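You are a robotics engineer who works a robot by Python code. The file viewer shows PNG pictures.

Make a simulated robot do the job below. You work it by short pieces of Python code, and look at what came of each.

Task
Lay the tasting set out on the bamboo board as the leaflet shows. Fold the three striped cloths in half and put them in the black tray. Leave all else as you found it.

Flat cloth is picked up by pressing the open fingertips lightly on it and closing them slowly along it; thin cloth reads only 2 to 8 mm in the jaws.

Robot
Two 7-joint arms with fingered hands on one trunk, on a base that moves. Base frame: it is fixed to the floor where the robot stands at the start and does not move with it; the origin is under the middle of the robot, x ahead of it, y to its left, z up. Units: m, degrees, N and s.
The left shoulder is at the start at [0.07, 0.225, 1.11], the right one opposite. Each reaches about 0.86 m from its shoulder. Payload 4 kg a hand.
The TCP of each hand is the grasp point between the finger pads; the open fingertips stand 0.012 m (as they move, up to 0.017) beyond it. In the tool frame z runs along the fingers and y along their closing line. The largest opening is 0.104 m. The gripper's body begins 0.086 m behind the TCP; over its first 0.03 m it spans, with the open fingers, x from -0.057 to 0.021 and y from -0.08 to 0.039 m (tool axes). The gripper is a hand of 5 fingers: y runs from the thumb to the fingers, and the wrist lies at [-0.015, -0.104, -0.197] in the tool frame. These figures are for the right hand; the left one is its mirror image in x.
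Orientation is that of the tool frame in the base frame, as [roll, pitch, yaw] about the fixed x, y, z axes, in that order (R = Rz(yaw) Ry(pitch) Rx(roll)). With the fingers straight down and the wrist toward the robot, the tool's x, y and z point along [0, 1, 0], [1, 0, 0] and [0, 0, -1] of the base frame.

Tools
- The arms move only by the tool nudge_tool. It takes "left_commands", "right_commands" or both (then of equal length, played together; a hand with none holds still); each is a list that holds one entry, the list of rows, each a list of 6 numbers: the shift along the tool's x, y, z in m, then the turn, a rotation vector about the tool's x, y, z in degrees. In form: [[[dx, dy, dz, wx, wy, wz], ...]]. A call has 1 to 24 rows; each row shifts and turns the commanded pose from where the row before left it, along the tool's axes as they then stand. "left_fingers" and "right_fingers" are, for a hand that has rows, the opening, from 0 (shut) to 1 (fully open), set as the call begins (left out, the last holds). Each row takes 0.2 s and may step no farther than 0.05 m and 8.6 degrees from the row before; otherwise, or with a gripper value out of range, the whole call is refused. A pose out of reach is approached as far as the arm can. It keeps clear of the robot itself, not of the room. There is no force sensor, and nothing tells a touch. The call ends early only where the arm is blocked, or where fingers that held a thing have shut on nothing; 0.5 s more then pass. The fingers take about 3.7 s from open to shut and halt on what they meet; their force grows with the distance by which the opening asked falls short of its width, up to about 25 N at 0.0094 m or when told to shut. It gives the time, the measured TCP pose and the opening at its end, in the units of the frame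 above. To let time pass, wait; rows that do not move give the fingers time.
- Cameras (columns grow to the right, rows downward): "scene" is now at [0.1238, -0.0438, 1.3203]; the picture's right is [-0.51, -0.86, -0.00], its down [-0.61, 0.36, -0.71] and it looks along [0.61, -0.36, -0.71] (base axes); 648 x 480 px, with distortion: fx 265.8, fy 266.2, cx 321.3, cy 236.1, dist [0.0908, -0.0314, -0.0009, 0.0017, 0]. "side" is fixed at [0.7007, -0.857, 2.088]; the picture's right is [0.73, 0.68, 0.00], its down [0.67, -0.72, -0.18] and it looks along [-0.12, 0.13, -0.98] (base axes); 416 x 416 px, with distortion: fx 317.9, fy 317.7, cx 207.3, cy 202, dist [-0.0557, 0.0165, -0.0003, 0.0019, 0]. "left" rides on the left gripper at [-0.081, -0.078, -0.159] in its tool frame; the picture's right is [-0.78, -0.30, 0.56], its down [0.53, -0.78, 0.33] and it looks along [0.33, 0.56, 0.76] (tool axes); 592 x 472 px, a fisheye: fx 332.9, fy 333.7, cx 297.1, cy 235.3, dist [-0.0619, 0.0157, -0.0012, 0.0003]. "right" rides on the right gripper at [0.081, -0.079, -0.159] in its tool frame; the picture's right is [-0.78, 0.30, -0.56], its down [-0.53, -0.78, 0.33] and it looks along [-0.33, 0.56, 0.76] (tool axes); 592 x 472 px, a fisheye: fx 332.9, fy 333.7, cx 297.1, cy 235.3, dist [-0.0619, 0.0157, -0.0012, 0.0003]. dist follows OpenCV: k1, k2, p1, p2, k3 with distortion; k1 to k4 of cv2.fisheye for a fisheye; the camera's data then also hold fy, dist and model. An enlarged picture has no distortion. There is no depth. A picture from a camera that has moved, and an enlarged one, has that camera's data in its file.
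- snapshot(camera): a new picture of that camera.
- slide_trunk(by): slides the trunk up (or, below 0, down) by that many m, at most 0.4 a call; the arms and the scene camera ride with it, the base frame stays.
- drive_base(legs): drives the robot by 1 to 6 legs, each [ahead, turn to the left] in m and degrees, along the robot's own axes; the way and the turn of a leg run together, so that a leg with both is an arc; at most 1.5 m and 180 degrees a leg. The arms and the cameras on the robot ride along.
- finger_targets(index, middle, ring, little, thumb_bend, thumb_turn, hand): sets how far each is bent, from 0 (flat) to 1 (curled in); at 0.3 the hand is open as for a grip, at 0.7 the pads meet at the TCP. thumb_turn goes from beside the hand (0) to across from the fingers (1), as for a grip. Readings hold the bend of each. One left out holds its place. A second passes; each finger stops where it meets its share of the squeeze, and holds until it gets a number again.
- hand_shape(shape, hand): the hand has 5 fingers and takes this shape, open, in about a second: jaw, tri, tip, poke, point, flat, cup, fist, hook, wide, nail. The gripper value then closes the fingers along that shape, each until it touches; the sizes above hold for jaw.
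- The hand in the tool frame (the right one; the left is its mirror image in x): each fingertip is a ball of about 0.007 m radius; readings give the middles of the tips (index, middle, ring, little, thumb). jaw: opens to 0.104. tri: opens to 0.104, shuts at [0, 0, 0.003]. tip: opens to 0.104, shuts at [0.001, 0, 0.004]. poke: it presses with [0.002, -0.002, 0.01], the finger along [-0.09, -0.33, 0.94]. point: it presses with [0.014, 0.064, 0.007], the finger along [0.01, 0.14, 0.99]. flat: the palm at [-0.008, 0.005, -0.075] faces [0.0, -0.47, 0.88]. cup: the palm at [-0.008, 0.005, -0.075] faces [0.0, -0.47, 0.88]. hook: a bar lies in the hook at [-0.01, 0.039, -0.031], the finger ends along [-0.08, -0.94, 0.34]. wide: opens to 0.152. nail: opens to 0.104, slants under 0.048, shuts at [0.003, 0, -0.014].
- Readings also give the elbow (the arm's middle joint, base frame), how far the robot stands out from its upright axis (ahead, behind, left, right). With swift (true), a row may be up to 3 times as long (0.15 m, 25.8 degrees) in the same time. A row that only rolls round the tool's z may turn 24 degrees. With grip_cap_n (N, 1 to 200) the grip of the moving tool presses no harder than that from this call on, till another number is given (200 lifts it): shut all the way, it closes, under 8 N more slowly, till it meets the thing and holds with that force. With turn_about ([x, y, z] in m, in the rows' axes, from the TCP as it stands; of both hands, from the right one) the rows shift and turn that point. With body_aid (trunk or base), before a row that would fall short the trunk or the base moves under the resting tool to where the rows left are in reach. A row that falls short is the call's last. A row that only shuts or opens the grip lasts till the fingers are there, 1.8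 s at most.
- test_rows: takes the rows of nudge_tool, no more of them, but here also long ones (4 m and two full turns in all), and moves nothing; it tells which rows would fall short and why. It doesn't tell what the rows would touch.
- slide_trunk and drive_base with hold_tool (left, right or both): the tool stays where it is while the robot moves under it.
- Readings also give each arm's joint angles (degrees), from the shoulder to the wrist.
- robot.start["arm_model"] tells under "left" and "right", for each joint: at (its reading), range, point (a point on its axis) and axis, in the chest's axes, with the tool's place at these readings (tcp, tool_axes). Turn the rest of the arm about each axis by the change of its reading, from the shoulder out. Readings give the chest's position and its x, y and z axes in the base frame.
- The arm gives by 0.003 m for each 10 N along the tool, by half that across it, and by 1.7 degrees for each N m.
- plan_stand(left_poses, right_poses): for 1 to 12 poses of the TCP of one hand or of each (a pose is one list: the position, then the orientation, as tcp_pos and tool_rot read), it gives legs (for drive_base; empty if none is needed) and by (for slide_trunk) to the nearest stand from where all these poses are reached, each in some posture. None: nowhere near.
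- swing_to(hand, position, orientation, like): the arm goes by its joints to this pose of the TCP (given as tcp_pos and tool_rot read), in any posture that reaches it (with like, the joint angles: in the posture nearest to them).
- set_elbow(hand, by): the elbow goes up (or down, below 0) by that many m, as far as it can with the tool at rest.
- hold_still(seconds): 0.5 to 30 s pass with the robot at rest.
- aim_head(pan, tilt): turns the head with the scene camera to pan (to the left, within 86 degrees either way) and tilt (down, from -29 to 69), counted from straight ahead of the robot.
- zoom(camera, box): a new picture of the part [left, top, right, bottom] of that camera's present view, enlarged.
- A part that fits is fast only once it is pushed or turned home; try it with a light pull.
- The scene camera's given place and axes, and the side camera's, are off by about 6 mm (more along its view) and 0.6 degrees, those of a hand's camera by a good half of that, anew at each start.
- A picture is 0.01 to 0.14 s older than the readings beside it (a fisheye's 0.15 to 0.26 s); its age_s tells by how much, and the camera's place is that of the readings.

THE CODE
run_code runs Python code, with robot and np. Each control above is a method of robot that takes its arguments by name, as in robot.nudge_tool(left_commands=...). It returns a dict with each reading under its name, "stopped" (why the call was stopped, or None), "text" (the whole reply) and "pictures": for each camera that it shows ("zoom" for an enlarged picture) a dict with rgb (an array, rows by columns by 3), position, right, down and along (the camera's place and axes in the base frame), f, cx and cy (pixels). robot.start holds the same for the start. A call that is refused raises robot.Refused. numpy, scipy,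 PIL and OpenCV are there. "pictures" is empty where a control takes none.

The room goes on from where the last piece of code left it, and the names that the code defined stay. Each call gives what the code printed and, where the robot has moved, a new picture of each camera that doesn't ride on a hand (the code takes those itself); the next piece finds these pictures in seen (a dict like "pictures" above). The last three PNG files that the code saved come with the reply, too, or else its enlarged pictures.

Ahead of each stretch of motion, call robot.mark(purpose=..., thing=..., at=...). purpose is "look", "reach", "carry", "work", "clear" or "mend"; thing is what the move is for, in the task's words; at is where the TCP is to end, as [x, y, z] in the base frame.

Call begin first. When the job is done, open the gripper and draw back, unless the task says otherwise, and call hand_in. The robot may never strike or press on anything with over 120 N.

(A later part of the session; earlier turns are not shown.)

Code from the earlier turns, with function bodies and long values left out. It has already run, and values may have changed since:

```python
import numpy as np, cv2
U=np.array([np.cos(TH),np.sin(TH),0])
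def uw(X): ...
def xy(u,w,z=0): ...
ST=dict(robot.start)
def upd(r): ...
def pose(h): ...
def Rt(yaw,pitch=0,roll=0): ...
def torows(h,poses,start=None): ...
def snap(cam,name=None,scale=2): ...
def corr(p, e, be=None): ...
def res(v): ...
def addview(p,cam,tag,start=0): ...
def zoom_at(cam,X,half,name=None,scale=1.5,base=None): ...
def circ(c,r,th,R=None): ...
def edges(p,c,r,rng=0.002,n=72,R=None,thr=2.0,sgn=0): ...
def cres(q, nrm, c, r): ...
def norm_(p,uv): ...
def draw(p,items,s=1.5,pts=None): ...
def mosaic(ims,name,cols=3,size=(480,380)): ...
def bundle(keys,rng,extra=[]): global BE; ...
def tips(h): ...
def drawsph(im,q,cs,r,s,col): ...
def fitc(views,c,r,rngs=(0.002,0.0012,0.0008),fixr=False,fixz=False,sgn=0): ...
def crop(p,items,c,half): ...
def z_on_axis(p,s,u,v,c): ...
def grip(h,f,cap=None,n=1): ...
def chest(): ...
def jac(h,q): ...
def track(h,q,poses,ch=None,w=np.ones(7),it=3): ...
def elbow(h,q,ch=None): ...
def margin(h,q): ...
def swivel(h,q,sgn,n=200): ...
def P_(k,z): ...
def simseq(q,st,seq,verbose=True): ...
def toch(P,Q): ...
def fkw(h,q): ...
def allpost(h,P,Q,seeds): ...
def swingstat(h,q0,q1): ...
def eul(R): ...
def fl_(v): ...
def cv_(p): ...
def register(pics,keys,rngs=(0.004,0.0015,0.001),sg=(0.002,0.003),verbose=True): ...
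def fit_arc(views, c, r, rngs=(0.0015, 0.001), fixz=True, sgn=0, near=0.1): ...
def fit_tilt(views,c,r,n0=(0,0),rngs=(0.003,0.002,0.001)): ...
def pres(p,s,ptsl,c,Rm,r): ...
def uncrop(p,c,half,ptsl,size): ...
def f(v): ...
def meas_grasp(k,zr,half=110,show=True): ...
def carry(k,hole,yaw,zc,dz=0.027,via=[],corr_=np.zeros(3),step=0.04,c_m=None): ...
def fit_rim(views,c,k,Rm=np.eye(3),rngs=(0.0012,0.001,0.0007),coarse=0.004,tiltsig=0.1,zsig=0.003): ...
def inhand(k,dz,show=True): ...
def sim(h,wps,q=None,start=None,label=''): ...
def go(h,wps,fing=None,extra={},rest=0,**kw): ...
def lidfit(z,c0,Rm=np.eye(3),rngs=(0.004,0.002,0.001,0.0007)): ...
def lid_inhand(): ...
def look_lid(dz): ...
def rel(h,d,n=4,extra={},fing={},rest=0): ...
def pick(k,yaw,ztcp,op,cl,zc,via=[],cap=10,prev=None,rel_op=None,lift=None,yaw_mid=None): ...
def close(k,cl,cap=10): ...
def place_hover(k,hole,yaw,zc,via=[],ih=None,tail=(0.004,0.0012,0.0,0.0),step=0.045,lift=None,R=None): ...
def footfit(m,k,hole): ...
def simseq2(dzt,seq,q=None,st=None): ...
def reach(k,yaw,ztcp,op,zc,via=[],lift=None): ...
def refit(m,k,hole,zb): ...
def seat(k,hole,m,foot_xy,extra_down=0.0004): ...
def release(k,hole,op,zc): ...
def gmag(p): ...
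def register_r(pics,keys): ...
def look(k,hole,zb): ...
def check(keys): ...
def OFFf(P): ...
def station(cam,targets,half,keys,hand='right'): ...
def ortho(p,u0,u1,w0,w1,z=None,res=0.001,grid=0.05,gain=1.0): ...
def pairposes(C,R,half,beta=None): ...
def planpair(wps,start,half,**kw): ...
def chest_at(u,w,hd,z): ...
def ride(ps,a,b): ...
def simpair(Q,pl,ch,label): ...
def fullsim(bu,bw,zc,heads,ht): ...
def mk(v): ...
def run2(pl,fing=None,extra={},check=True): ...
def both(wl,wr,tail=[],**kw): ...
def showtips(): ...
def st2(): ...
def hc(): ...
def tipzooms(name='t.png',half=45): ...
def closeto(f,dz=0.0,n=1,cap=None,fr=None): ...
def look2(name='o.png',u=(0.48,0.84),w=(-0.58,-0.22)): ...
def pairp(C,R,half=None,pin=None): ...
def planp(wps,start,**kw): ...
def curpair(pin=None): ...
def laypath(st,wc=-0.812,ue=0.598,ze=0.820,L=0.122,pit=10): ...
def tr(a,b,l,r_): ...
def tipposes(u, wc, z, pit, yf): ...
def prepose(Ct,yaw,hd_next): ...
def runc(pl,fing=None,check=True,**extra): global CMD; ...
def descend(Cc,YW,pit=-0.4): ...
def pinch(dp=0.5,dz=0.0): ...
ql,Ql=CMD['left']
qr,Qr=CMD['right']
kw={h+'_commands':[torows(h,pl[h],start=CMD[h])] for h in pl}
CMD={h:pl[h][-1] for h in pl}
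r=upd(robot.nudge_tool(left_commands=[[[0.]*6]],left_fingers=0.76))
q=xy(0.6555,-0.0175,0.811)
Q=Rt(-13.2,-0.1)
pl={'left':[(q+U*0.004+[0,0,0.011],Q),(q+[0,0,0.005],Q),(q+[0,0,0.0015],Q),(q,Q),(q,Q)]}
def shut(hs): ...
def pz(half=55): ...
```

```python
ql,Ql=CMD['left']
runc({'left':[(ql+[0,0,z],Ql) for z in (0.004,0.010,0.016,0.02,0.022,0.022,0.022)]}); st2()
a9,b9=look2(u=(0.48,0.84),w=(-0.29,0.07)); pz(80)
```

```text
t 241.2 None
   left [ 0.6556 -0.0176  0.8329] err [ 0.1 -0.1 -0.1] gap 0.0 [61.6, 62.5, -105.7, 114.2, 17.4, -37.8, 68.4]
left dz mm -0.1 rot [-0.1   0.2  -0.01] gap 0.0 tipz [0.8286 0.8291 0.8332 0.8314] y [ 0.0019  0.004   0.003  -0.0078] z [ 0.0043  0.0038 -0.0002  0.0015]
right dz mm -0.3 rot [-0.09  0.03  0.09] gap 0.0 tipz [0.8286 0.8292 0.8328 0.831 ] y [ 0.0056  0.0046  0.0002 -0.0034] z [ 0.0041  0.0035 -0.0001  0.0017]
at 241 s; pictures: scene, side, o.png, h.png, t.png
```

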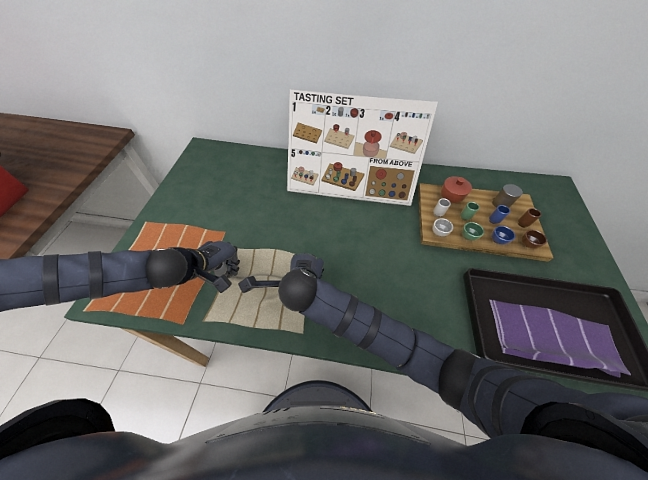

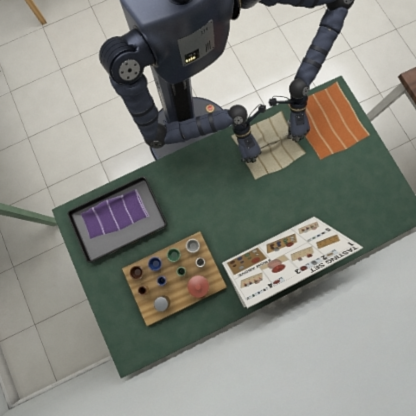

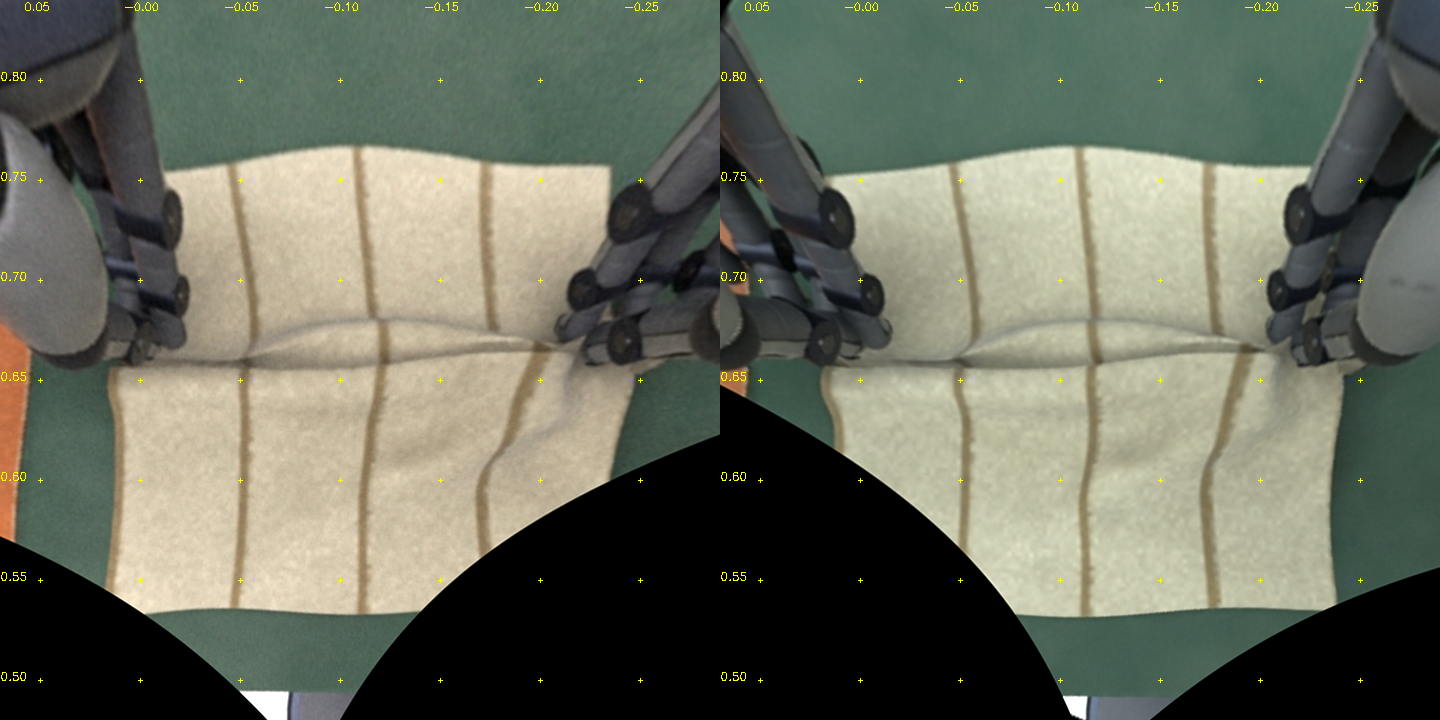

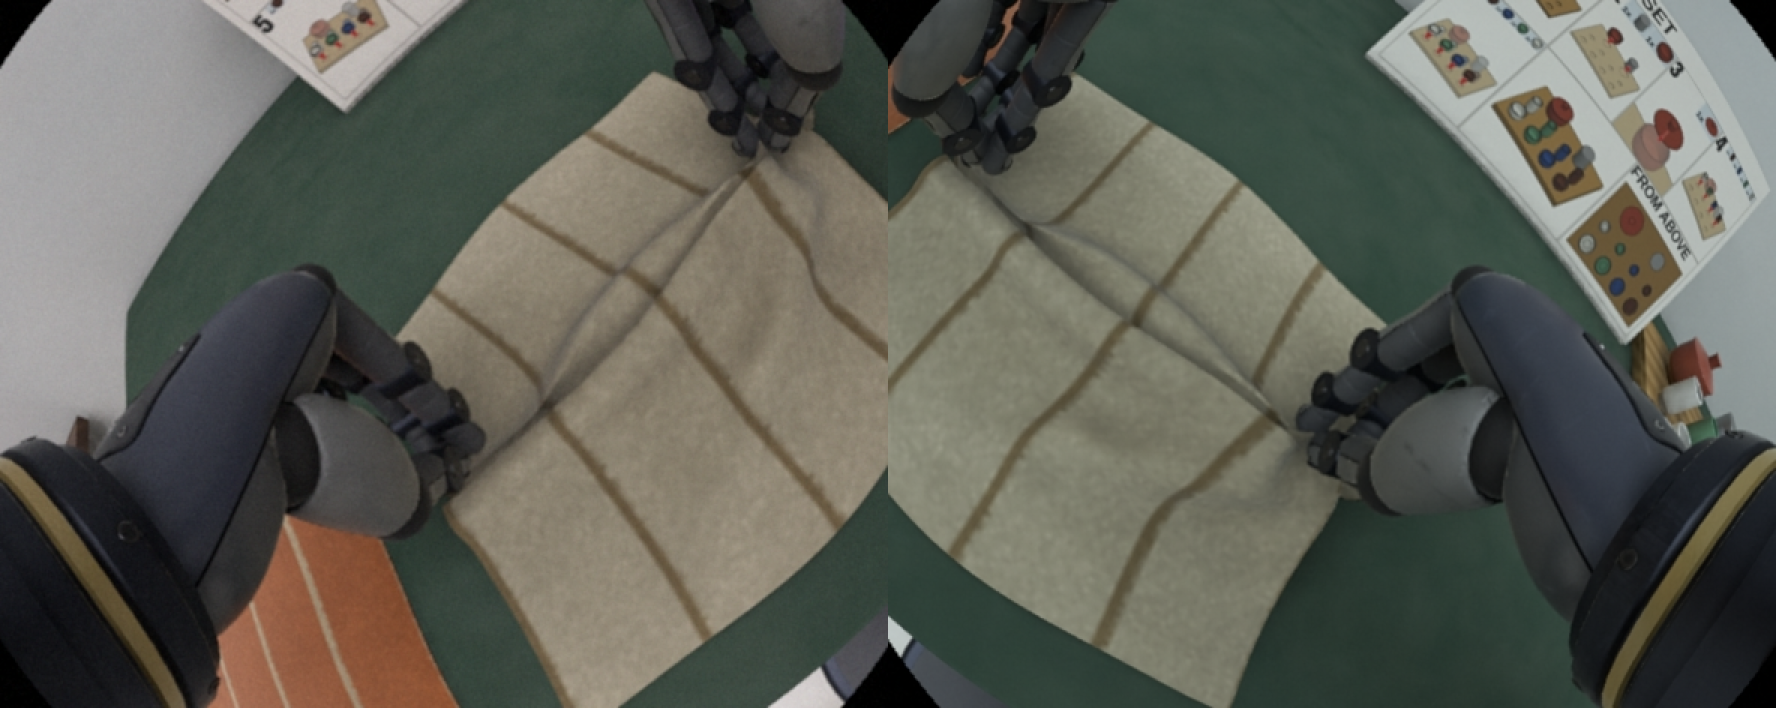

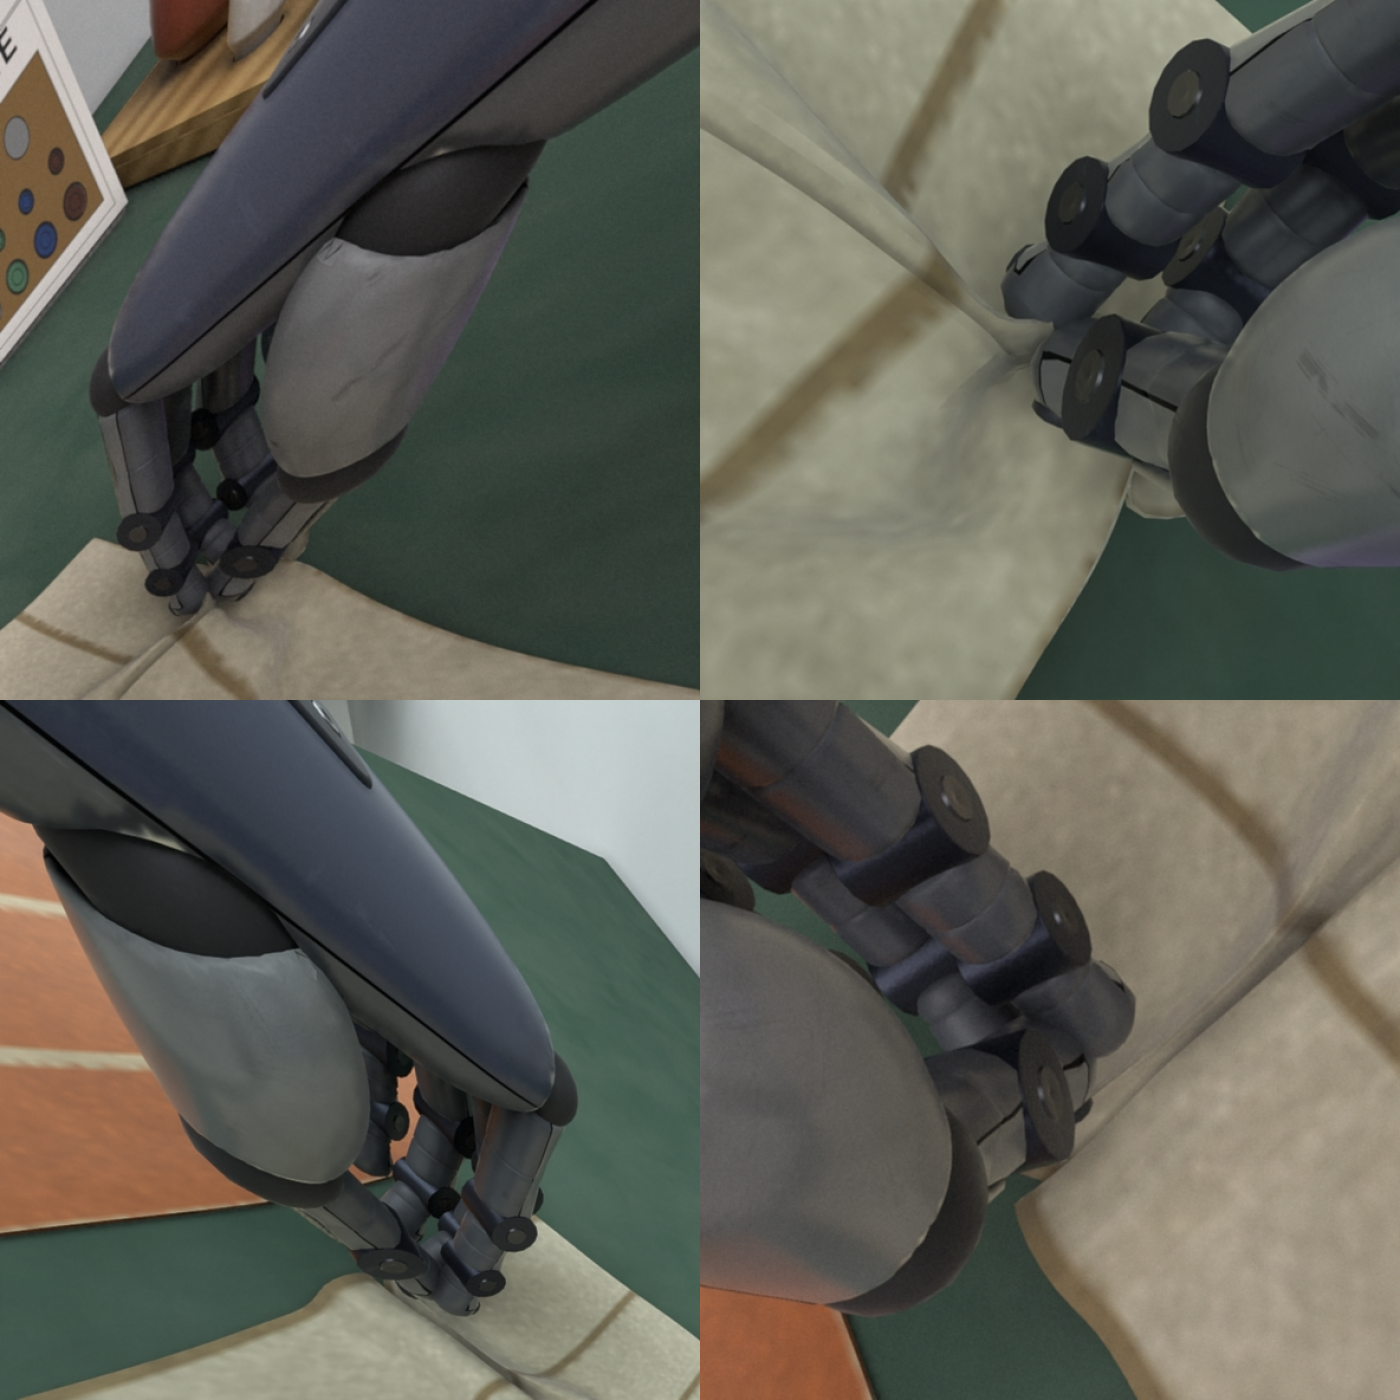

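```python
print('crest',*tr(a9,b9,(547,405),(137,232)))
q=xy(0.644,-0.018,0.8100); Q=Rt(-12,0.3)
p0,Q0=CMD['left']
robot.mark(purpose='mend',thing='cream striped cloth',at=[float(x) for x in q])
pl={'left':[(np.r_[p0[:2]+g*(q-p0)[:2],q[2]+z],Q) for g,z in ((0.15,0.023),(0.35,0.022),(0.55,0.021),(0.75,0.02),(0.9,0.018),(1,0.016),(1,0.013),(1,0.009),(1,0.005),(1,0.002),(1,0),(1,0))]}
runc(pl,0.5); st2()
r=upd(robot.nudge_tool(left_commands=[[[0.]*6]*2],left_fingers=0.92)); print(r['stopped'],ST['clock']); st2()
a9,b9=look2(u=(0.48,0.84),w=(-0.29,0.07)); pz(80)
```

```text
crest [ 0.6499 -0.0539  0.81  ] 0.0006
t 244.1 None
   left [ 0.6449 -0.0186  0.8123] err [ 0.9 -0.6  2.3] gap 0.0516 [56.4, 62.0, -104.0, 112.9, 10.9, -37.5, 73.0]
left dz mm 2.3 rot [-0.3  -0.    0.19] gap 0.0516 tipz [0.8081 0.8082 0.8132 0.8084] y [ 0.0332  0.0331  0.0344 -0.0347] z [ 0.0045  0.0044 -0.0005  0.0035]
right dz mm -0.2 rot [-0.09  0.03  0.09] gap 0.0 tipz [0.8287 0.8293 0.8329 0.8311] y [ 0.0056  0.0046  0.0002 -0.0034] z [ 0.0041  0.0035 -0.0001  0.0017]
None 245.4
left dz mm 1.5 rot [-0.3  -0.    0.19] gap 0.0975 tipz [0.8078 0.808  0.8121 0.8076] y [ 0.053   0.0575  0.0536 -0.0553] z [0.0043 0.0041 0.     0.0033]
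right dz mm -0.1 rot [-0.09  0.03  0.09] gap 0.0 tipz [0.8288 0.8294 0.833  0.8312] y [ 0.0056  0.0046  0.0002 -0.0034] z [ 0.0041  0.0035 -0.0001  0.0017]
at 245 s; pictures: scene, side, o.png, h.png, t.png
```

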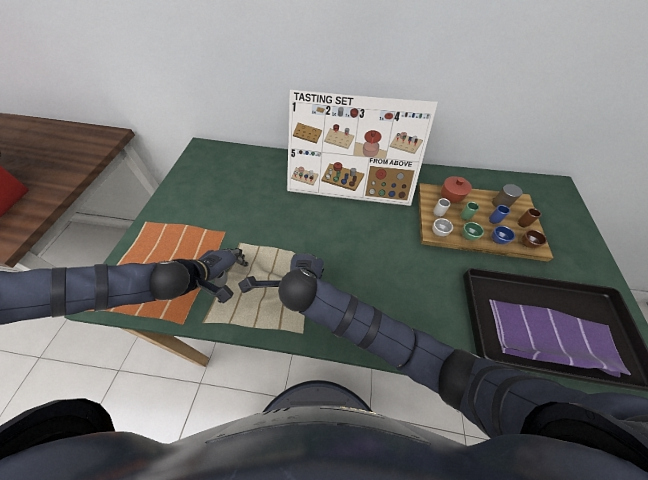

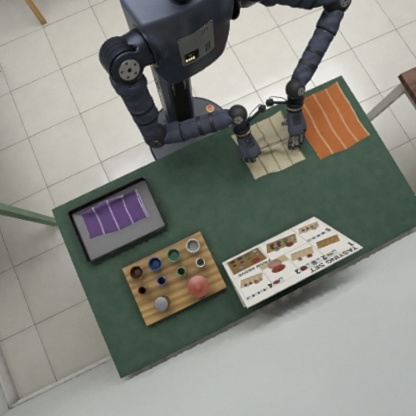

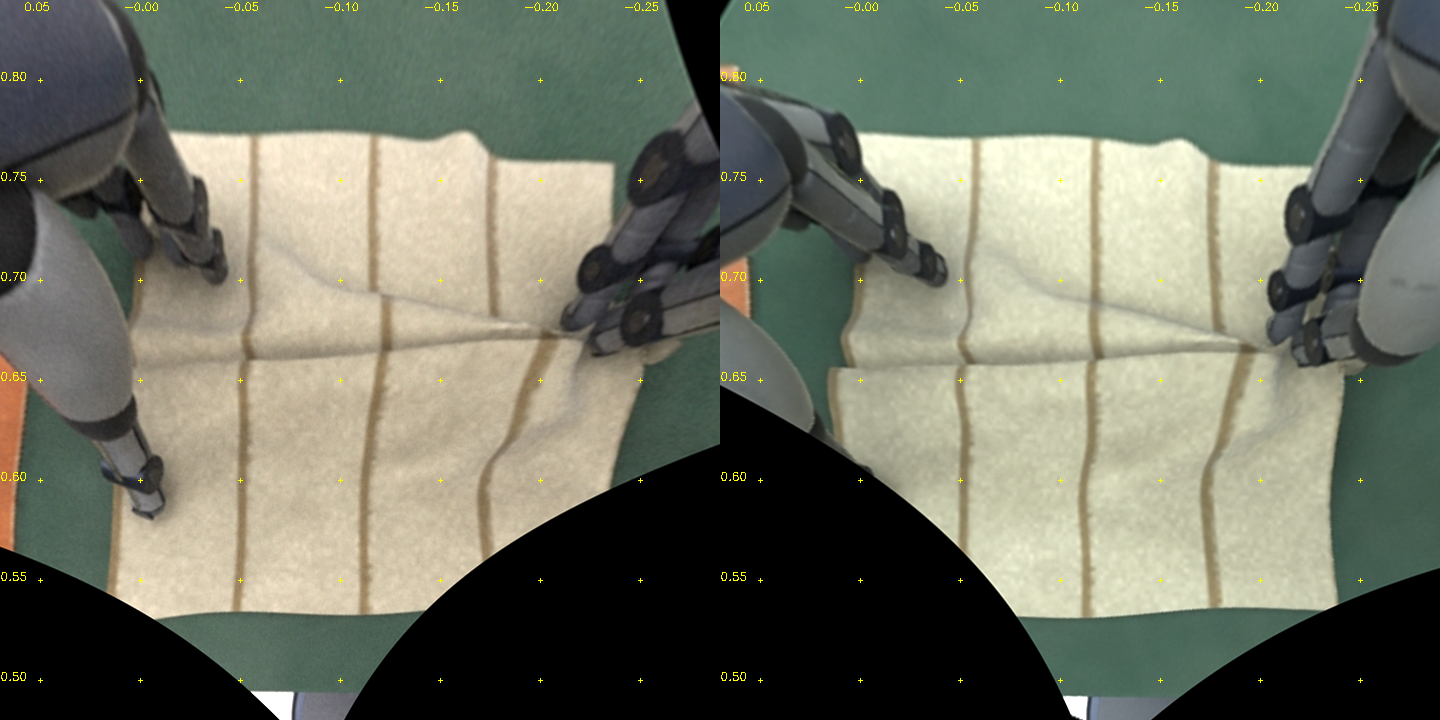

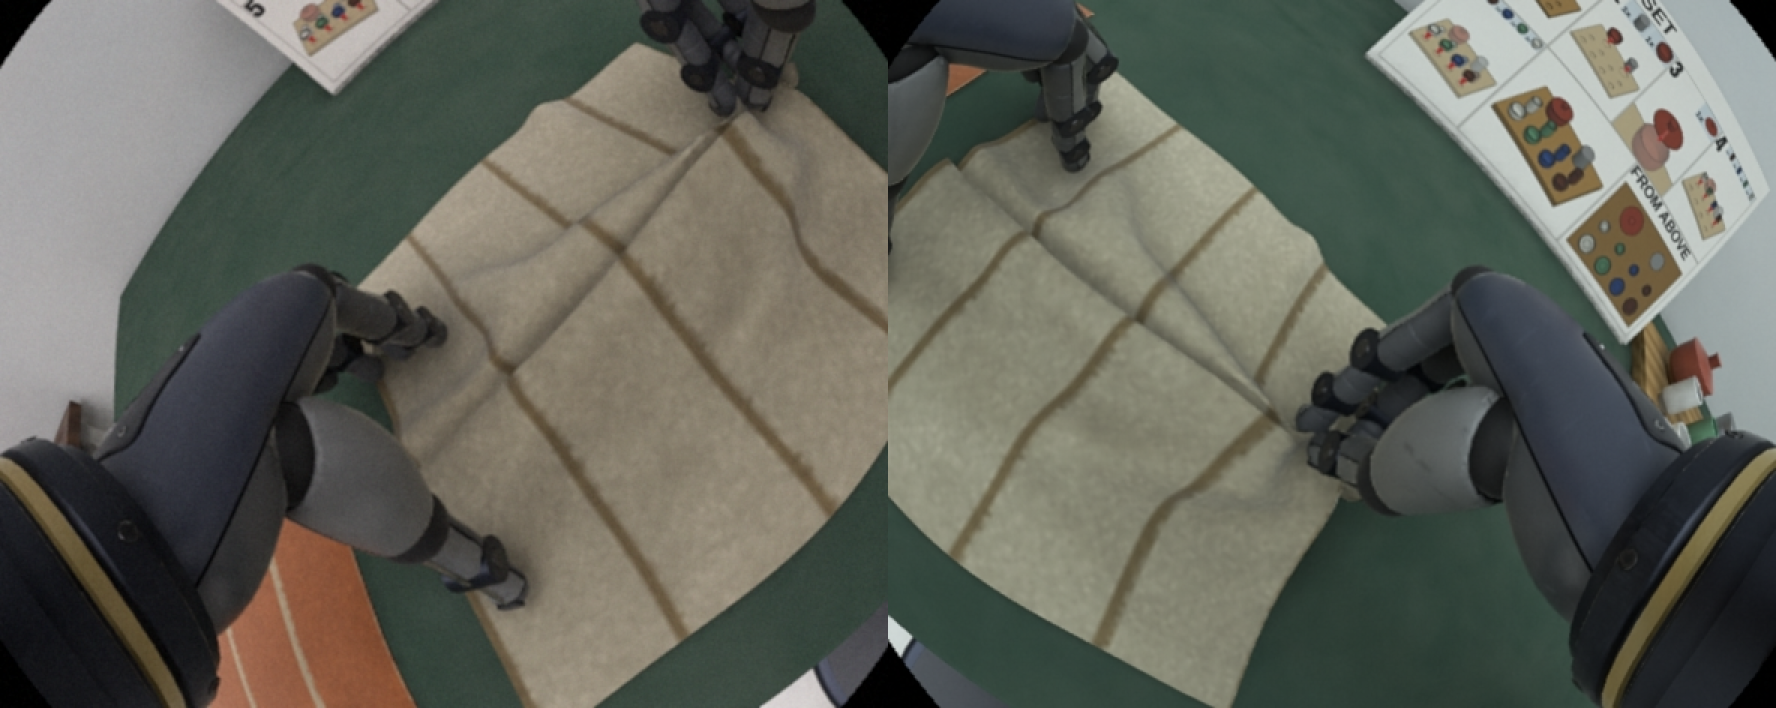

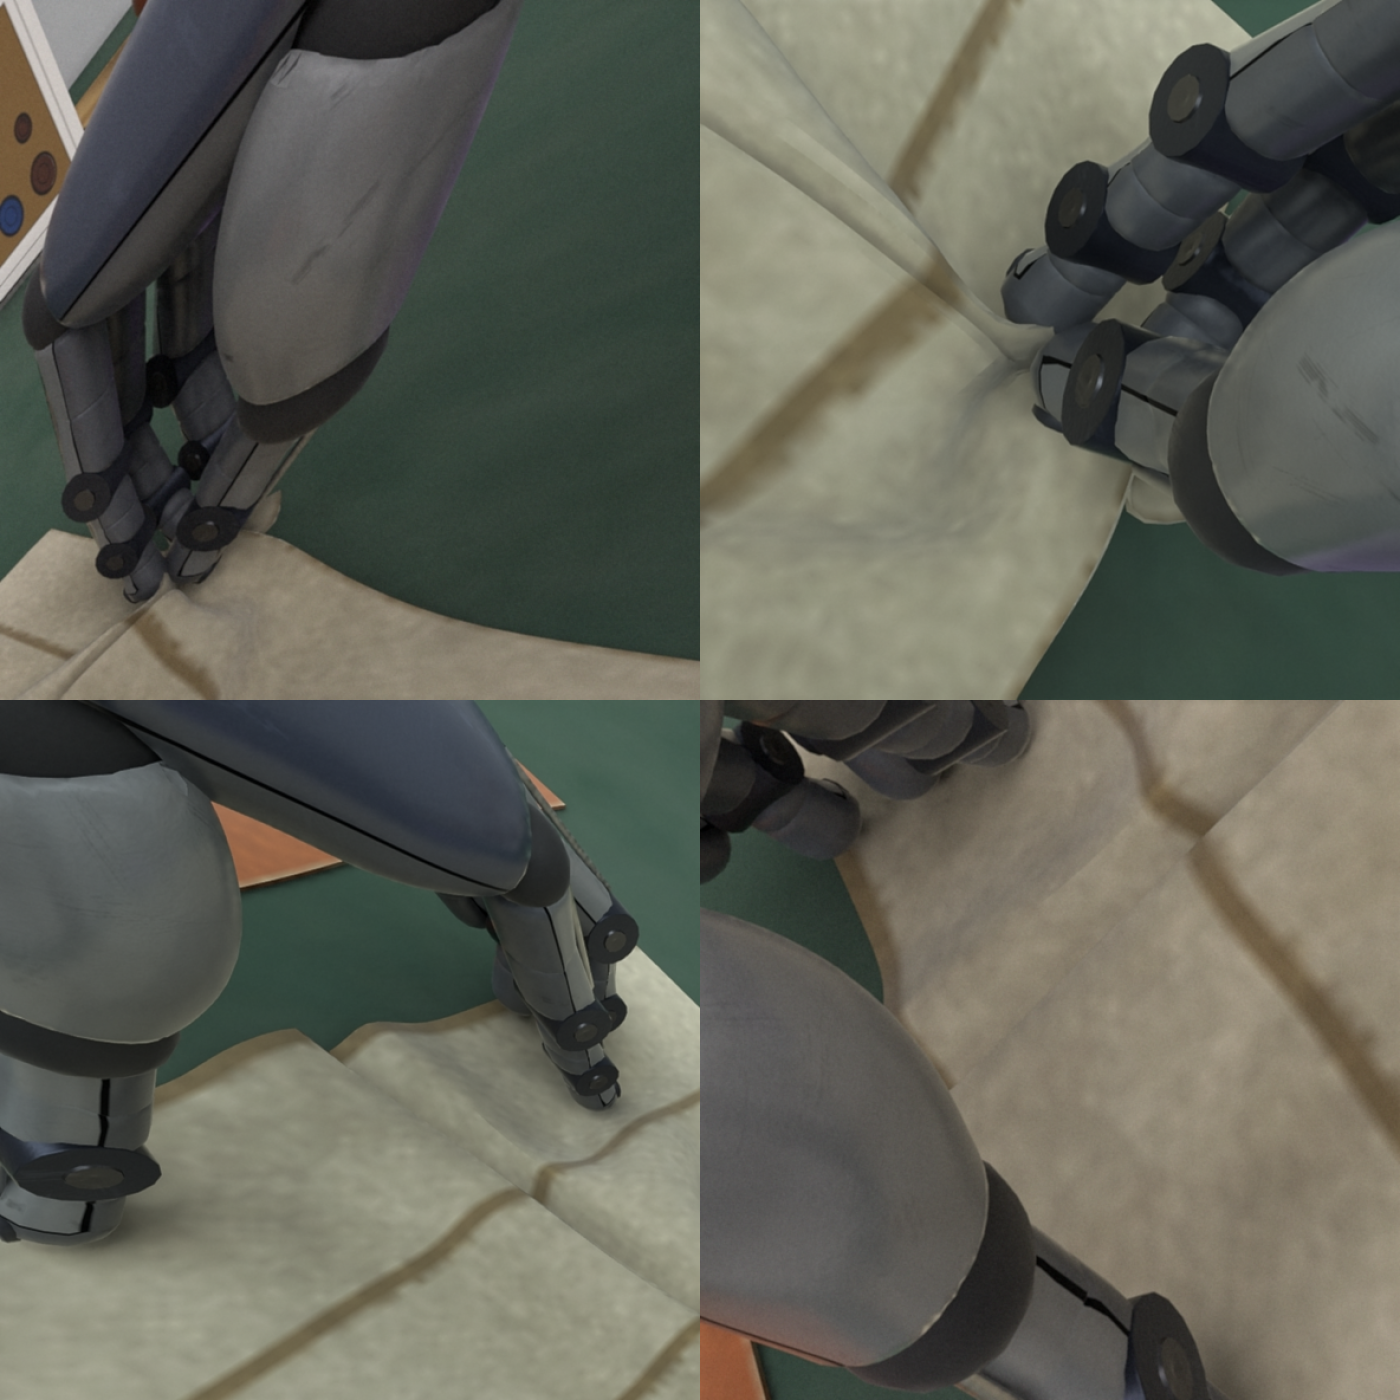

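```python
q,Q=CMD['left']; Q2=Rt(-12,1.9)
runc({'left':[(q,Q2)]*3},check=False); st2()
runc({'left':[(q-U*d,Q2) for d in (0.003,0.008,0.013,0.018,0.021,0.021,0.021)]},check=False); st2()
a9,b9=look2(u=(0.48,0.84),w=(-0.29,0.07)); pz(80)
```

```text
t 246.5 None
   left [ 0.6455 -0.0187  0.8133] err [ 1.5 -0.7  3.3] gap 0.0966 [55.3, 62.5, -103.2, 113.2, 8.7, -37.0, 74.2]
left dz mm 3.3 rot [ 0.3  -0.11  0.19] gap 0.0966 tipz [0.8092 0.8101 0.8142 0.8082] y [ 0.0476  0.0542  0.0492 -0.0499] z [0.0054 0.0047 0.0004 0.0037]
right dz mm -0.3 rot [-0.09  0.03  0.09] gap 0.0 tipz [0.8286 0.8292 0.8328 0.831 ] y [ 0.0056  0.0046  0.0002 -0.0034] z [ 0.0041  0.0035 -0.0001  0.0017]
t 248.4 None
   left [ 0.6237 -0.0172  0.8117] err [0.7 0.8 1.7] gap 0.0915 [52.4, 64.7, -102.5, 116.0, 4.9, -37.9, 75.9]
left dz mm 1.7 rot [0.3  0.09 0.2 ] gap 0.0915 tipz [0.8088 0.8084 0.8134 0.8076] y [ 0.0551  0.0549  0.0552 -0.0537] z [ 0.0044  0.0049 -0.0001  0.0026]
right dz mm -0.3 rot [-0.09  0.03  0.09] gap 0.0 tipz [0.8286 0.8292 0.8328 0.831 ] y [ 0.0056  0.0046  0.0002 -0.0034] z [ 0.0041  0.0035 -0.0001  0.0017]
at 248 s; pictures: scene, side, o.png, h.png, t.png
```

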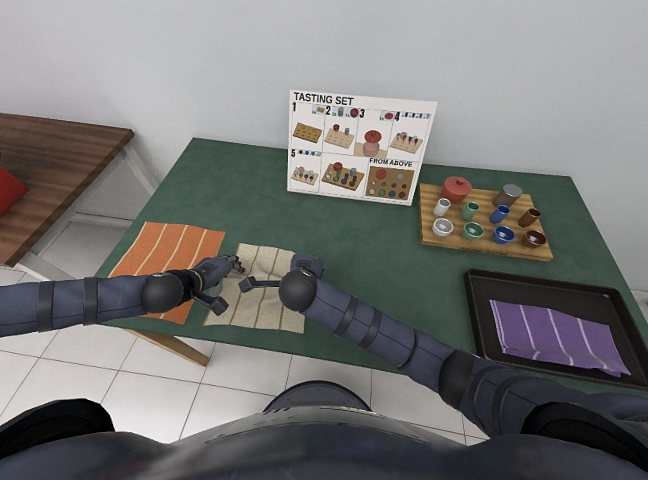

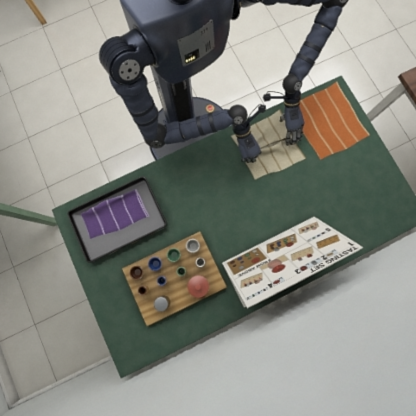

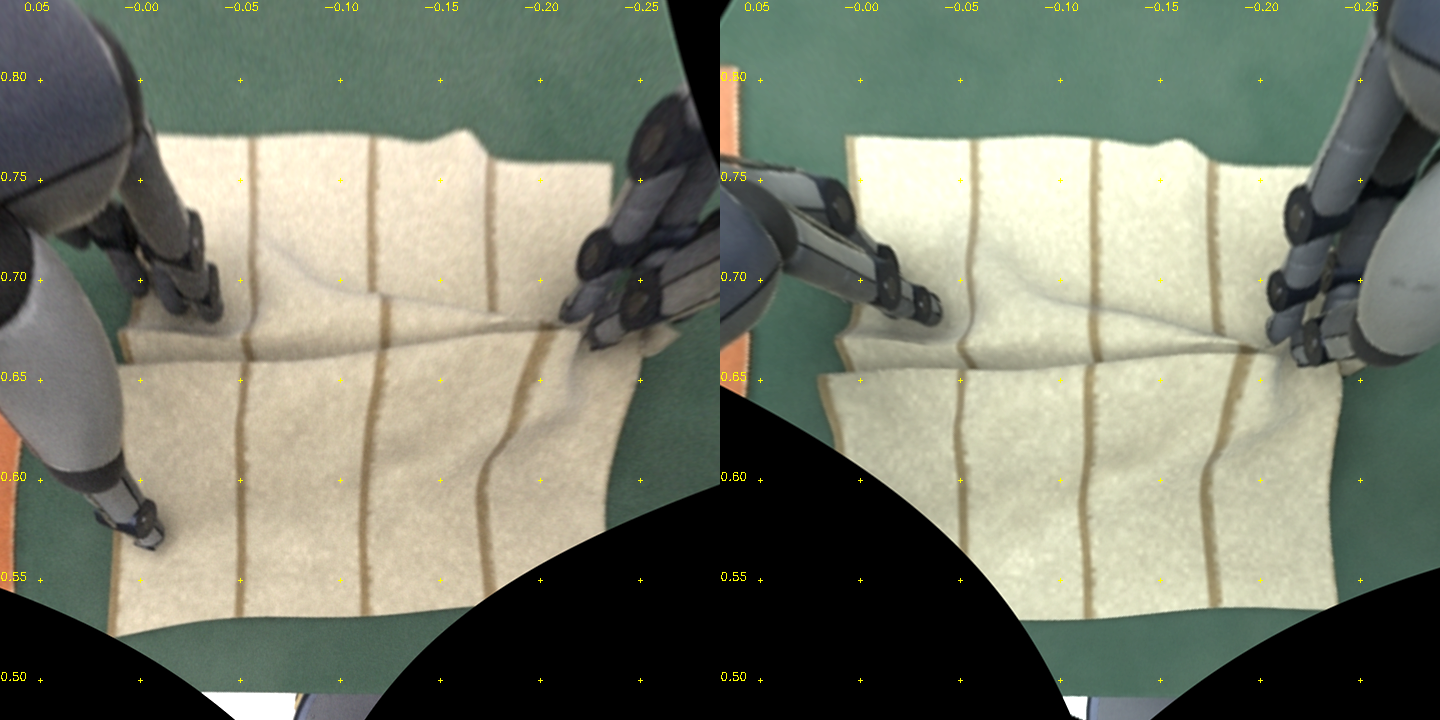

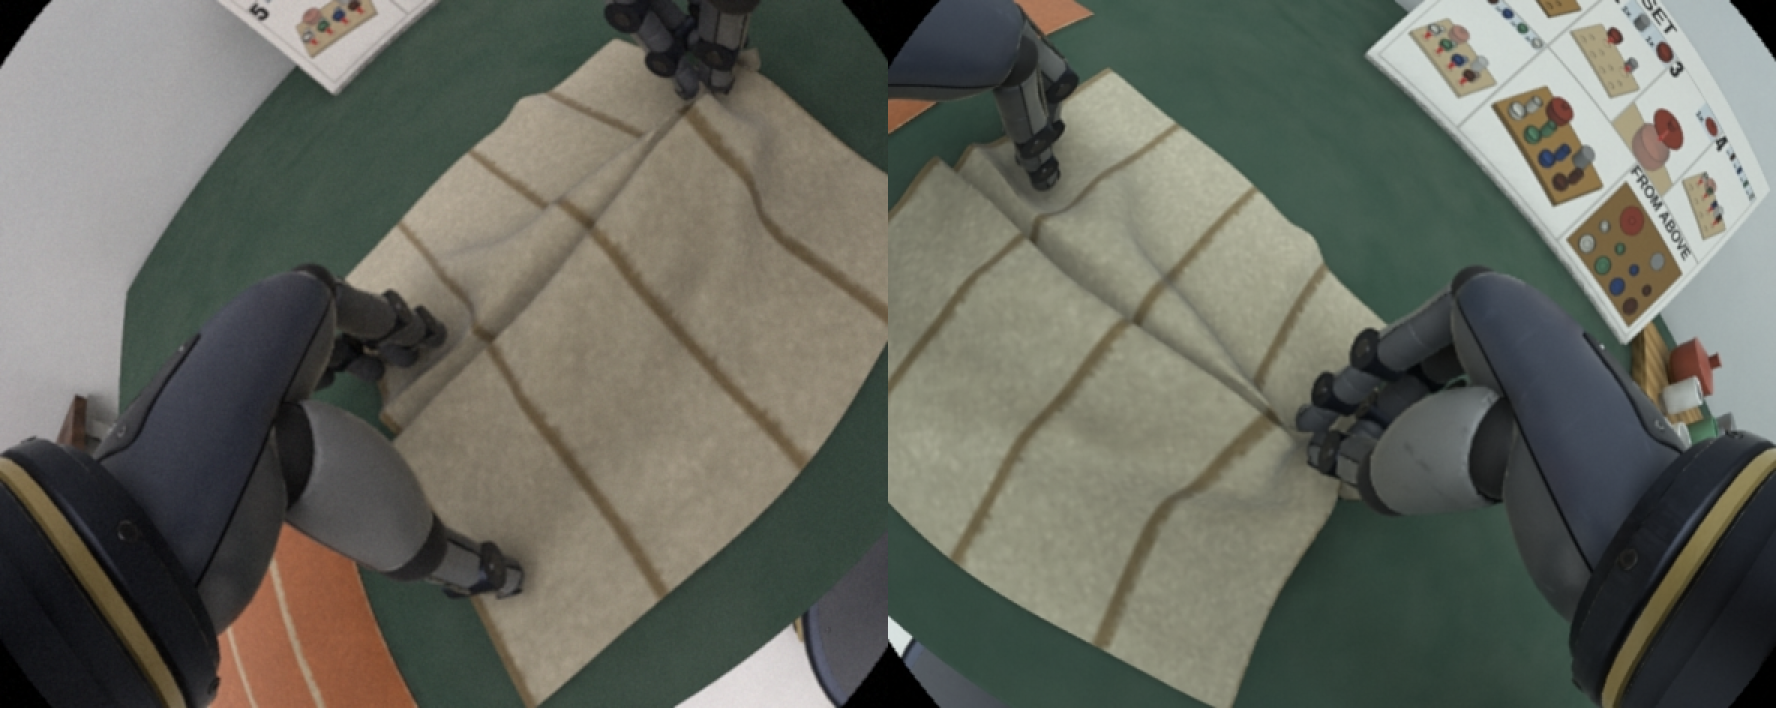

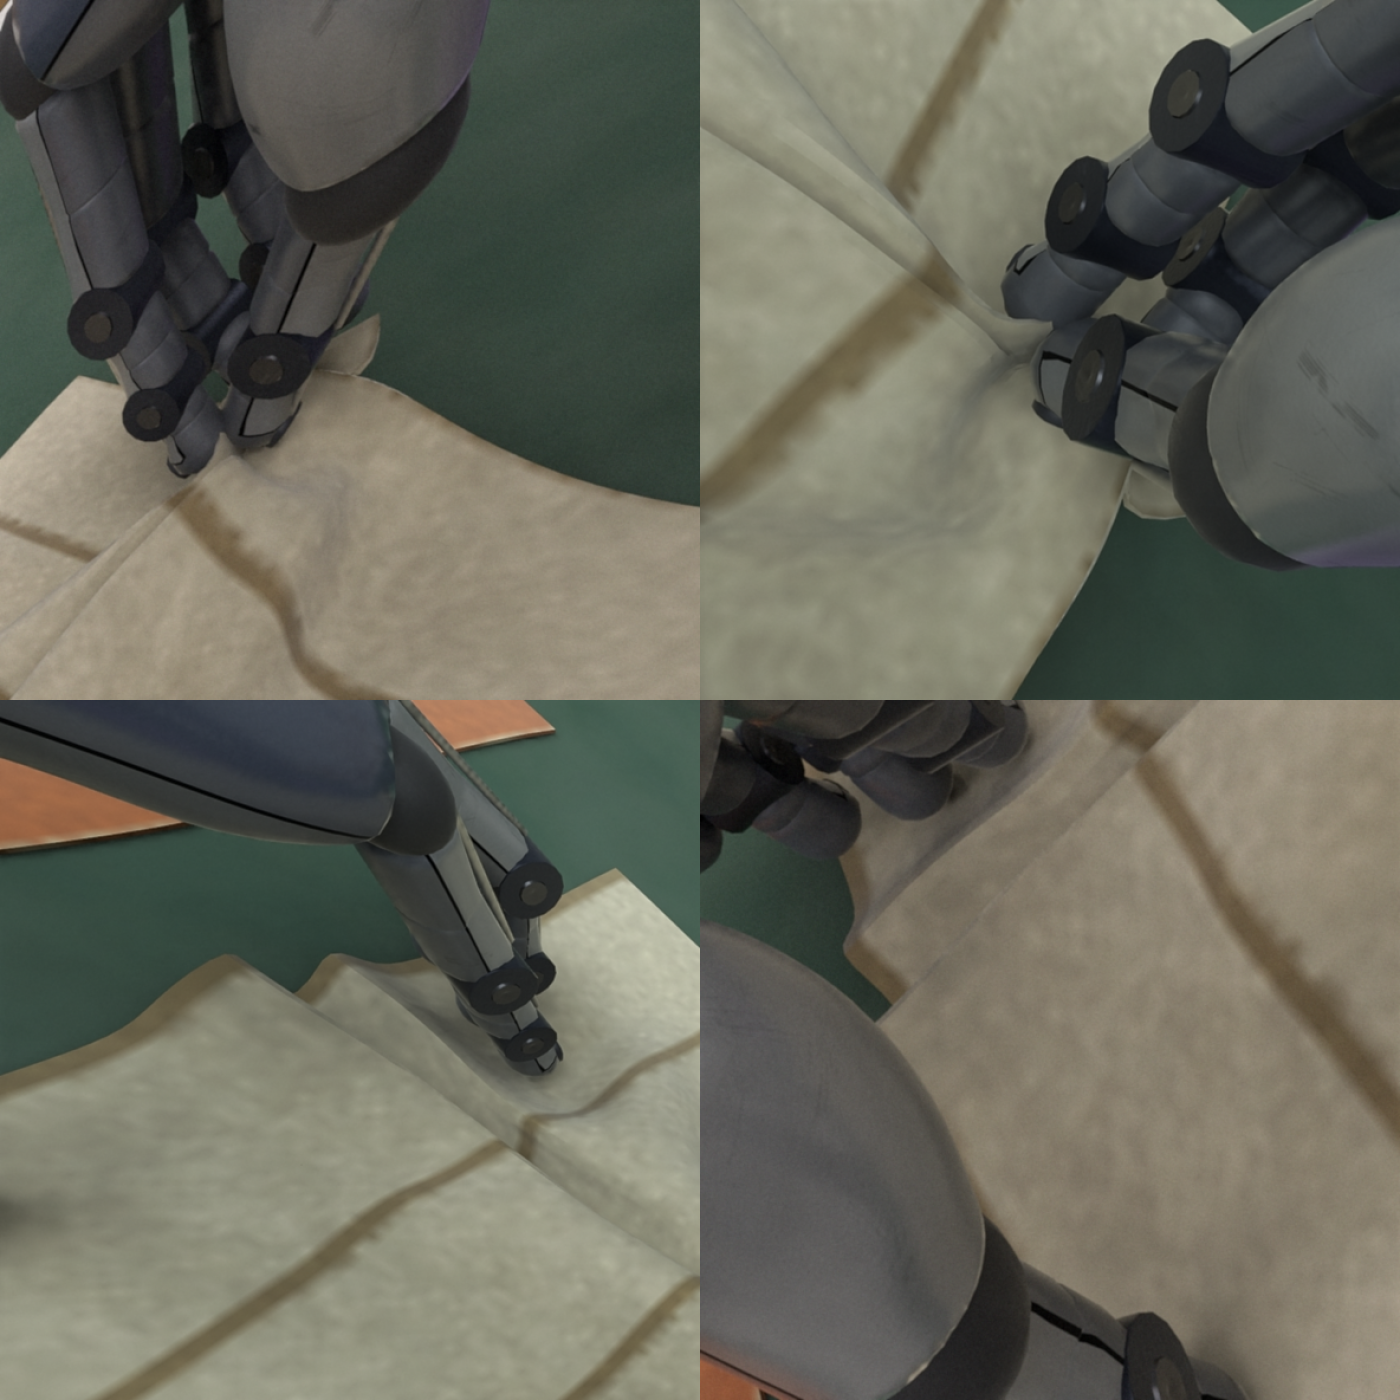

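```python
p0,Q0=CMD['left']; q=xy(0.651,-0.019,0.8098); Q=Rt(-11,0.3)
seq=[(0.1,0.004),(0.2,0.006),(0.31,0.006),(0.42,0.006),(0.53,0.006),(0.64,0.006),(0.75,0.006),(0.86,0.006),(0.95,0.005),(1,0.003),(1,0.001),(1,0),(1,0)]
runc({'left':[(np.r_[p0[:2]+g*(q-p0)[:2],q[2]+z],Q) for g,z in seq]},0.41); st2()
a9,b9=look2(u=(0.48,0.84),w=(-0.29,0.07)); pz(80)
```

```text
t 251.5 None
   left [ 0.6518 -0.0191  0.8122] err [ 0.8 -0.1  2.4] gap 0.0438 [57.1, 60.9, -104.1, 111.9, 12.1, -38.1, 73.2]
left dz mm 2.4 rot [-0.   -0.    0.19] gap 0.0438 tipz [0.8082 0.8093 0.8121 0.8095] y [ 0.0284  0.0287  0.0292 -0.0307] z [0.0041 0.0031 0.0003 0.0025]
right dz mm -0.3 rot [-0.09  0.03  0.09] gap 0.0 tipz [0.8286 0.8292 0.8328 0.831 ] y [ 0.0056  0.0046  0.0002 -0.0034] z [ 0.0041  0.0035 -0.0001  0.0017]
at 252 s; pictures: scene, side, o.png, h.png, t.png
```

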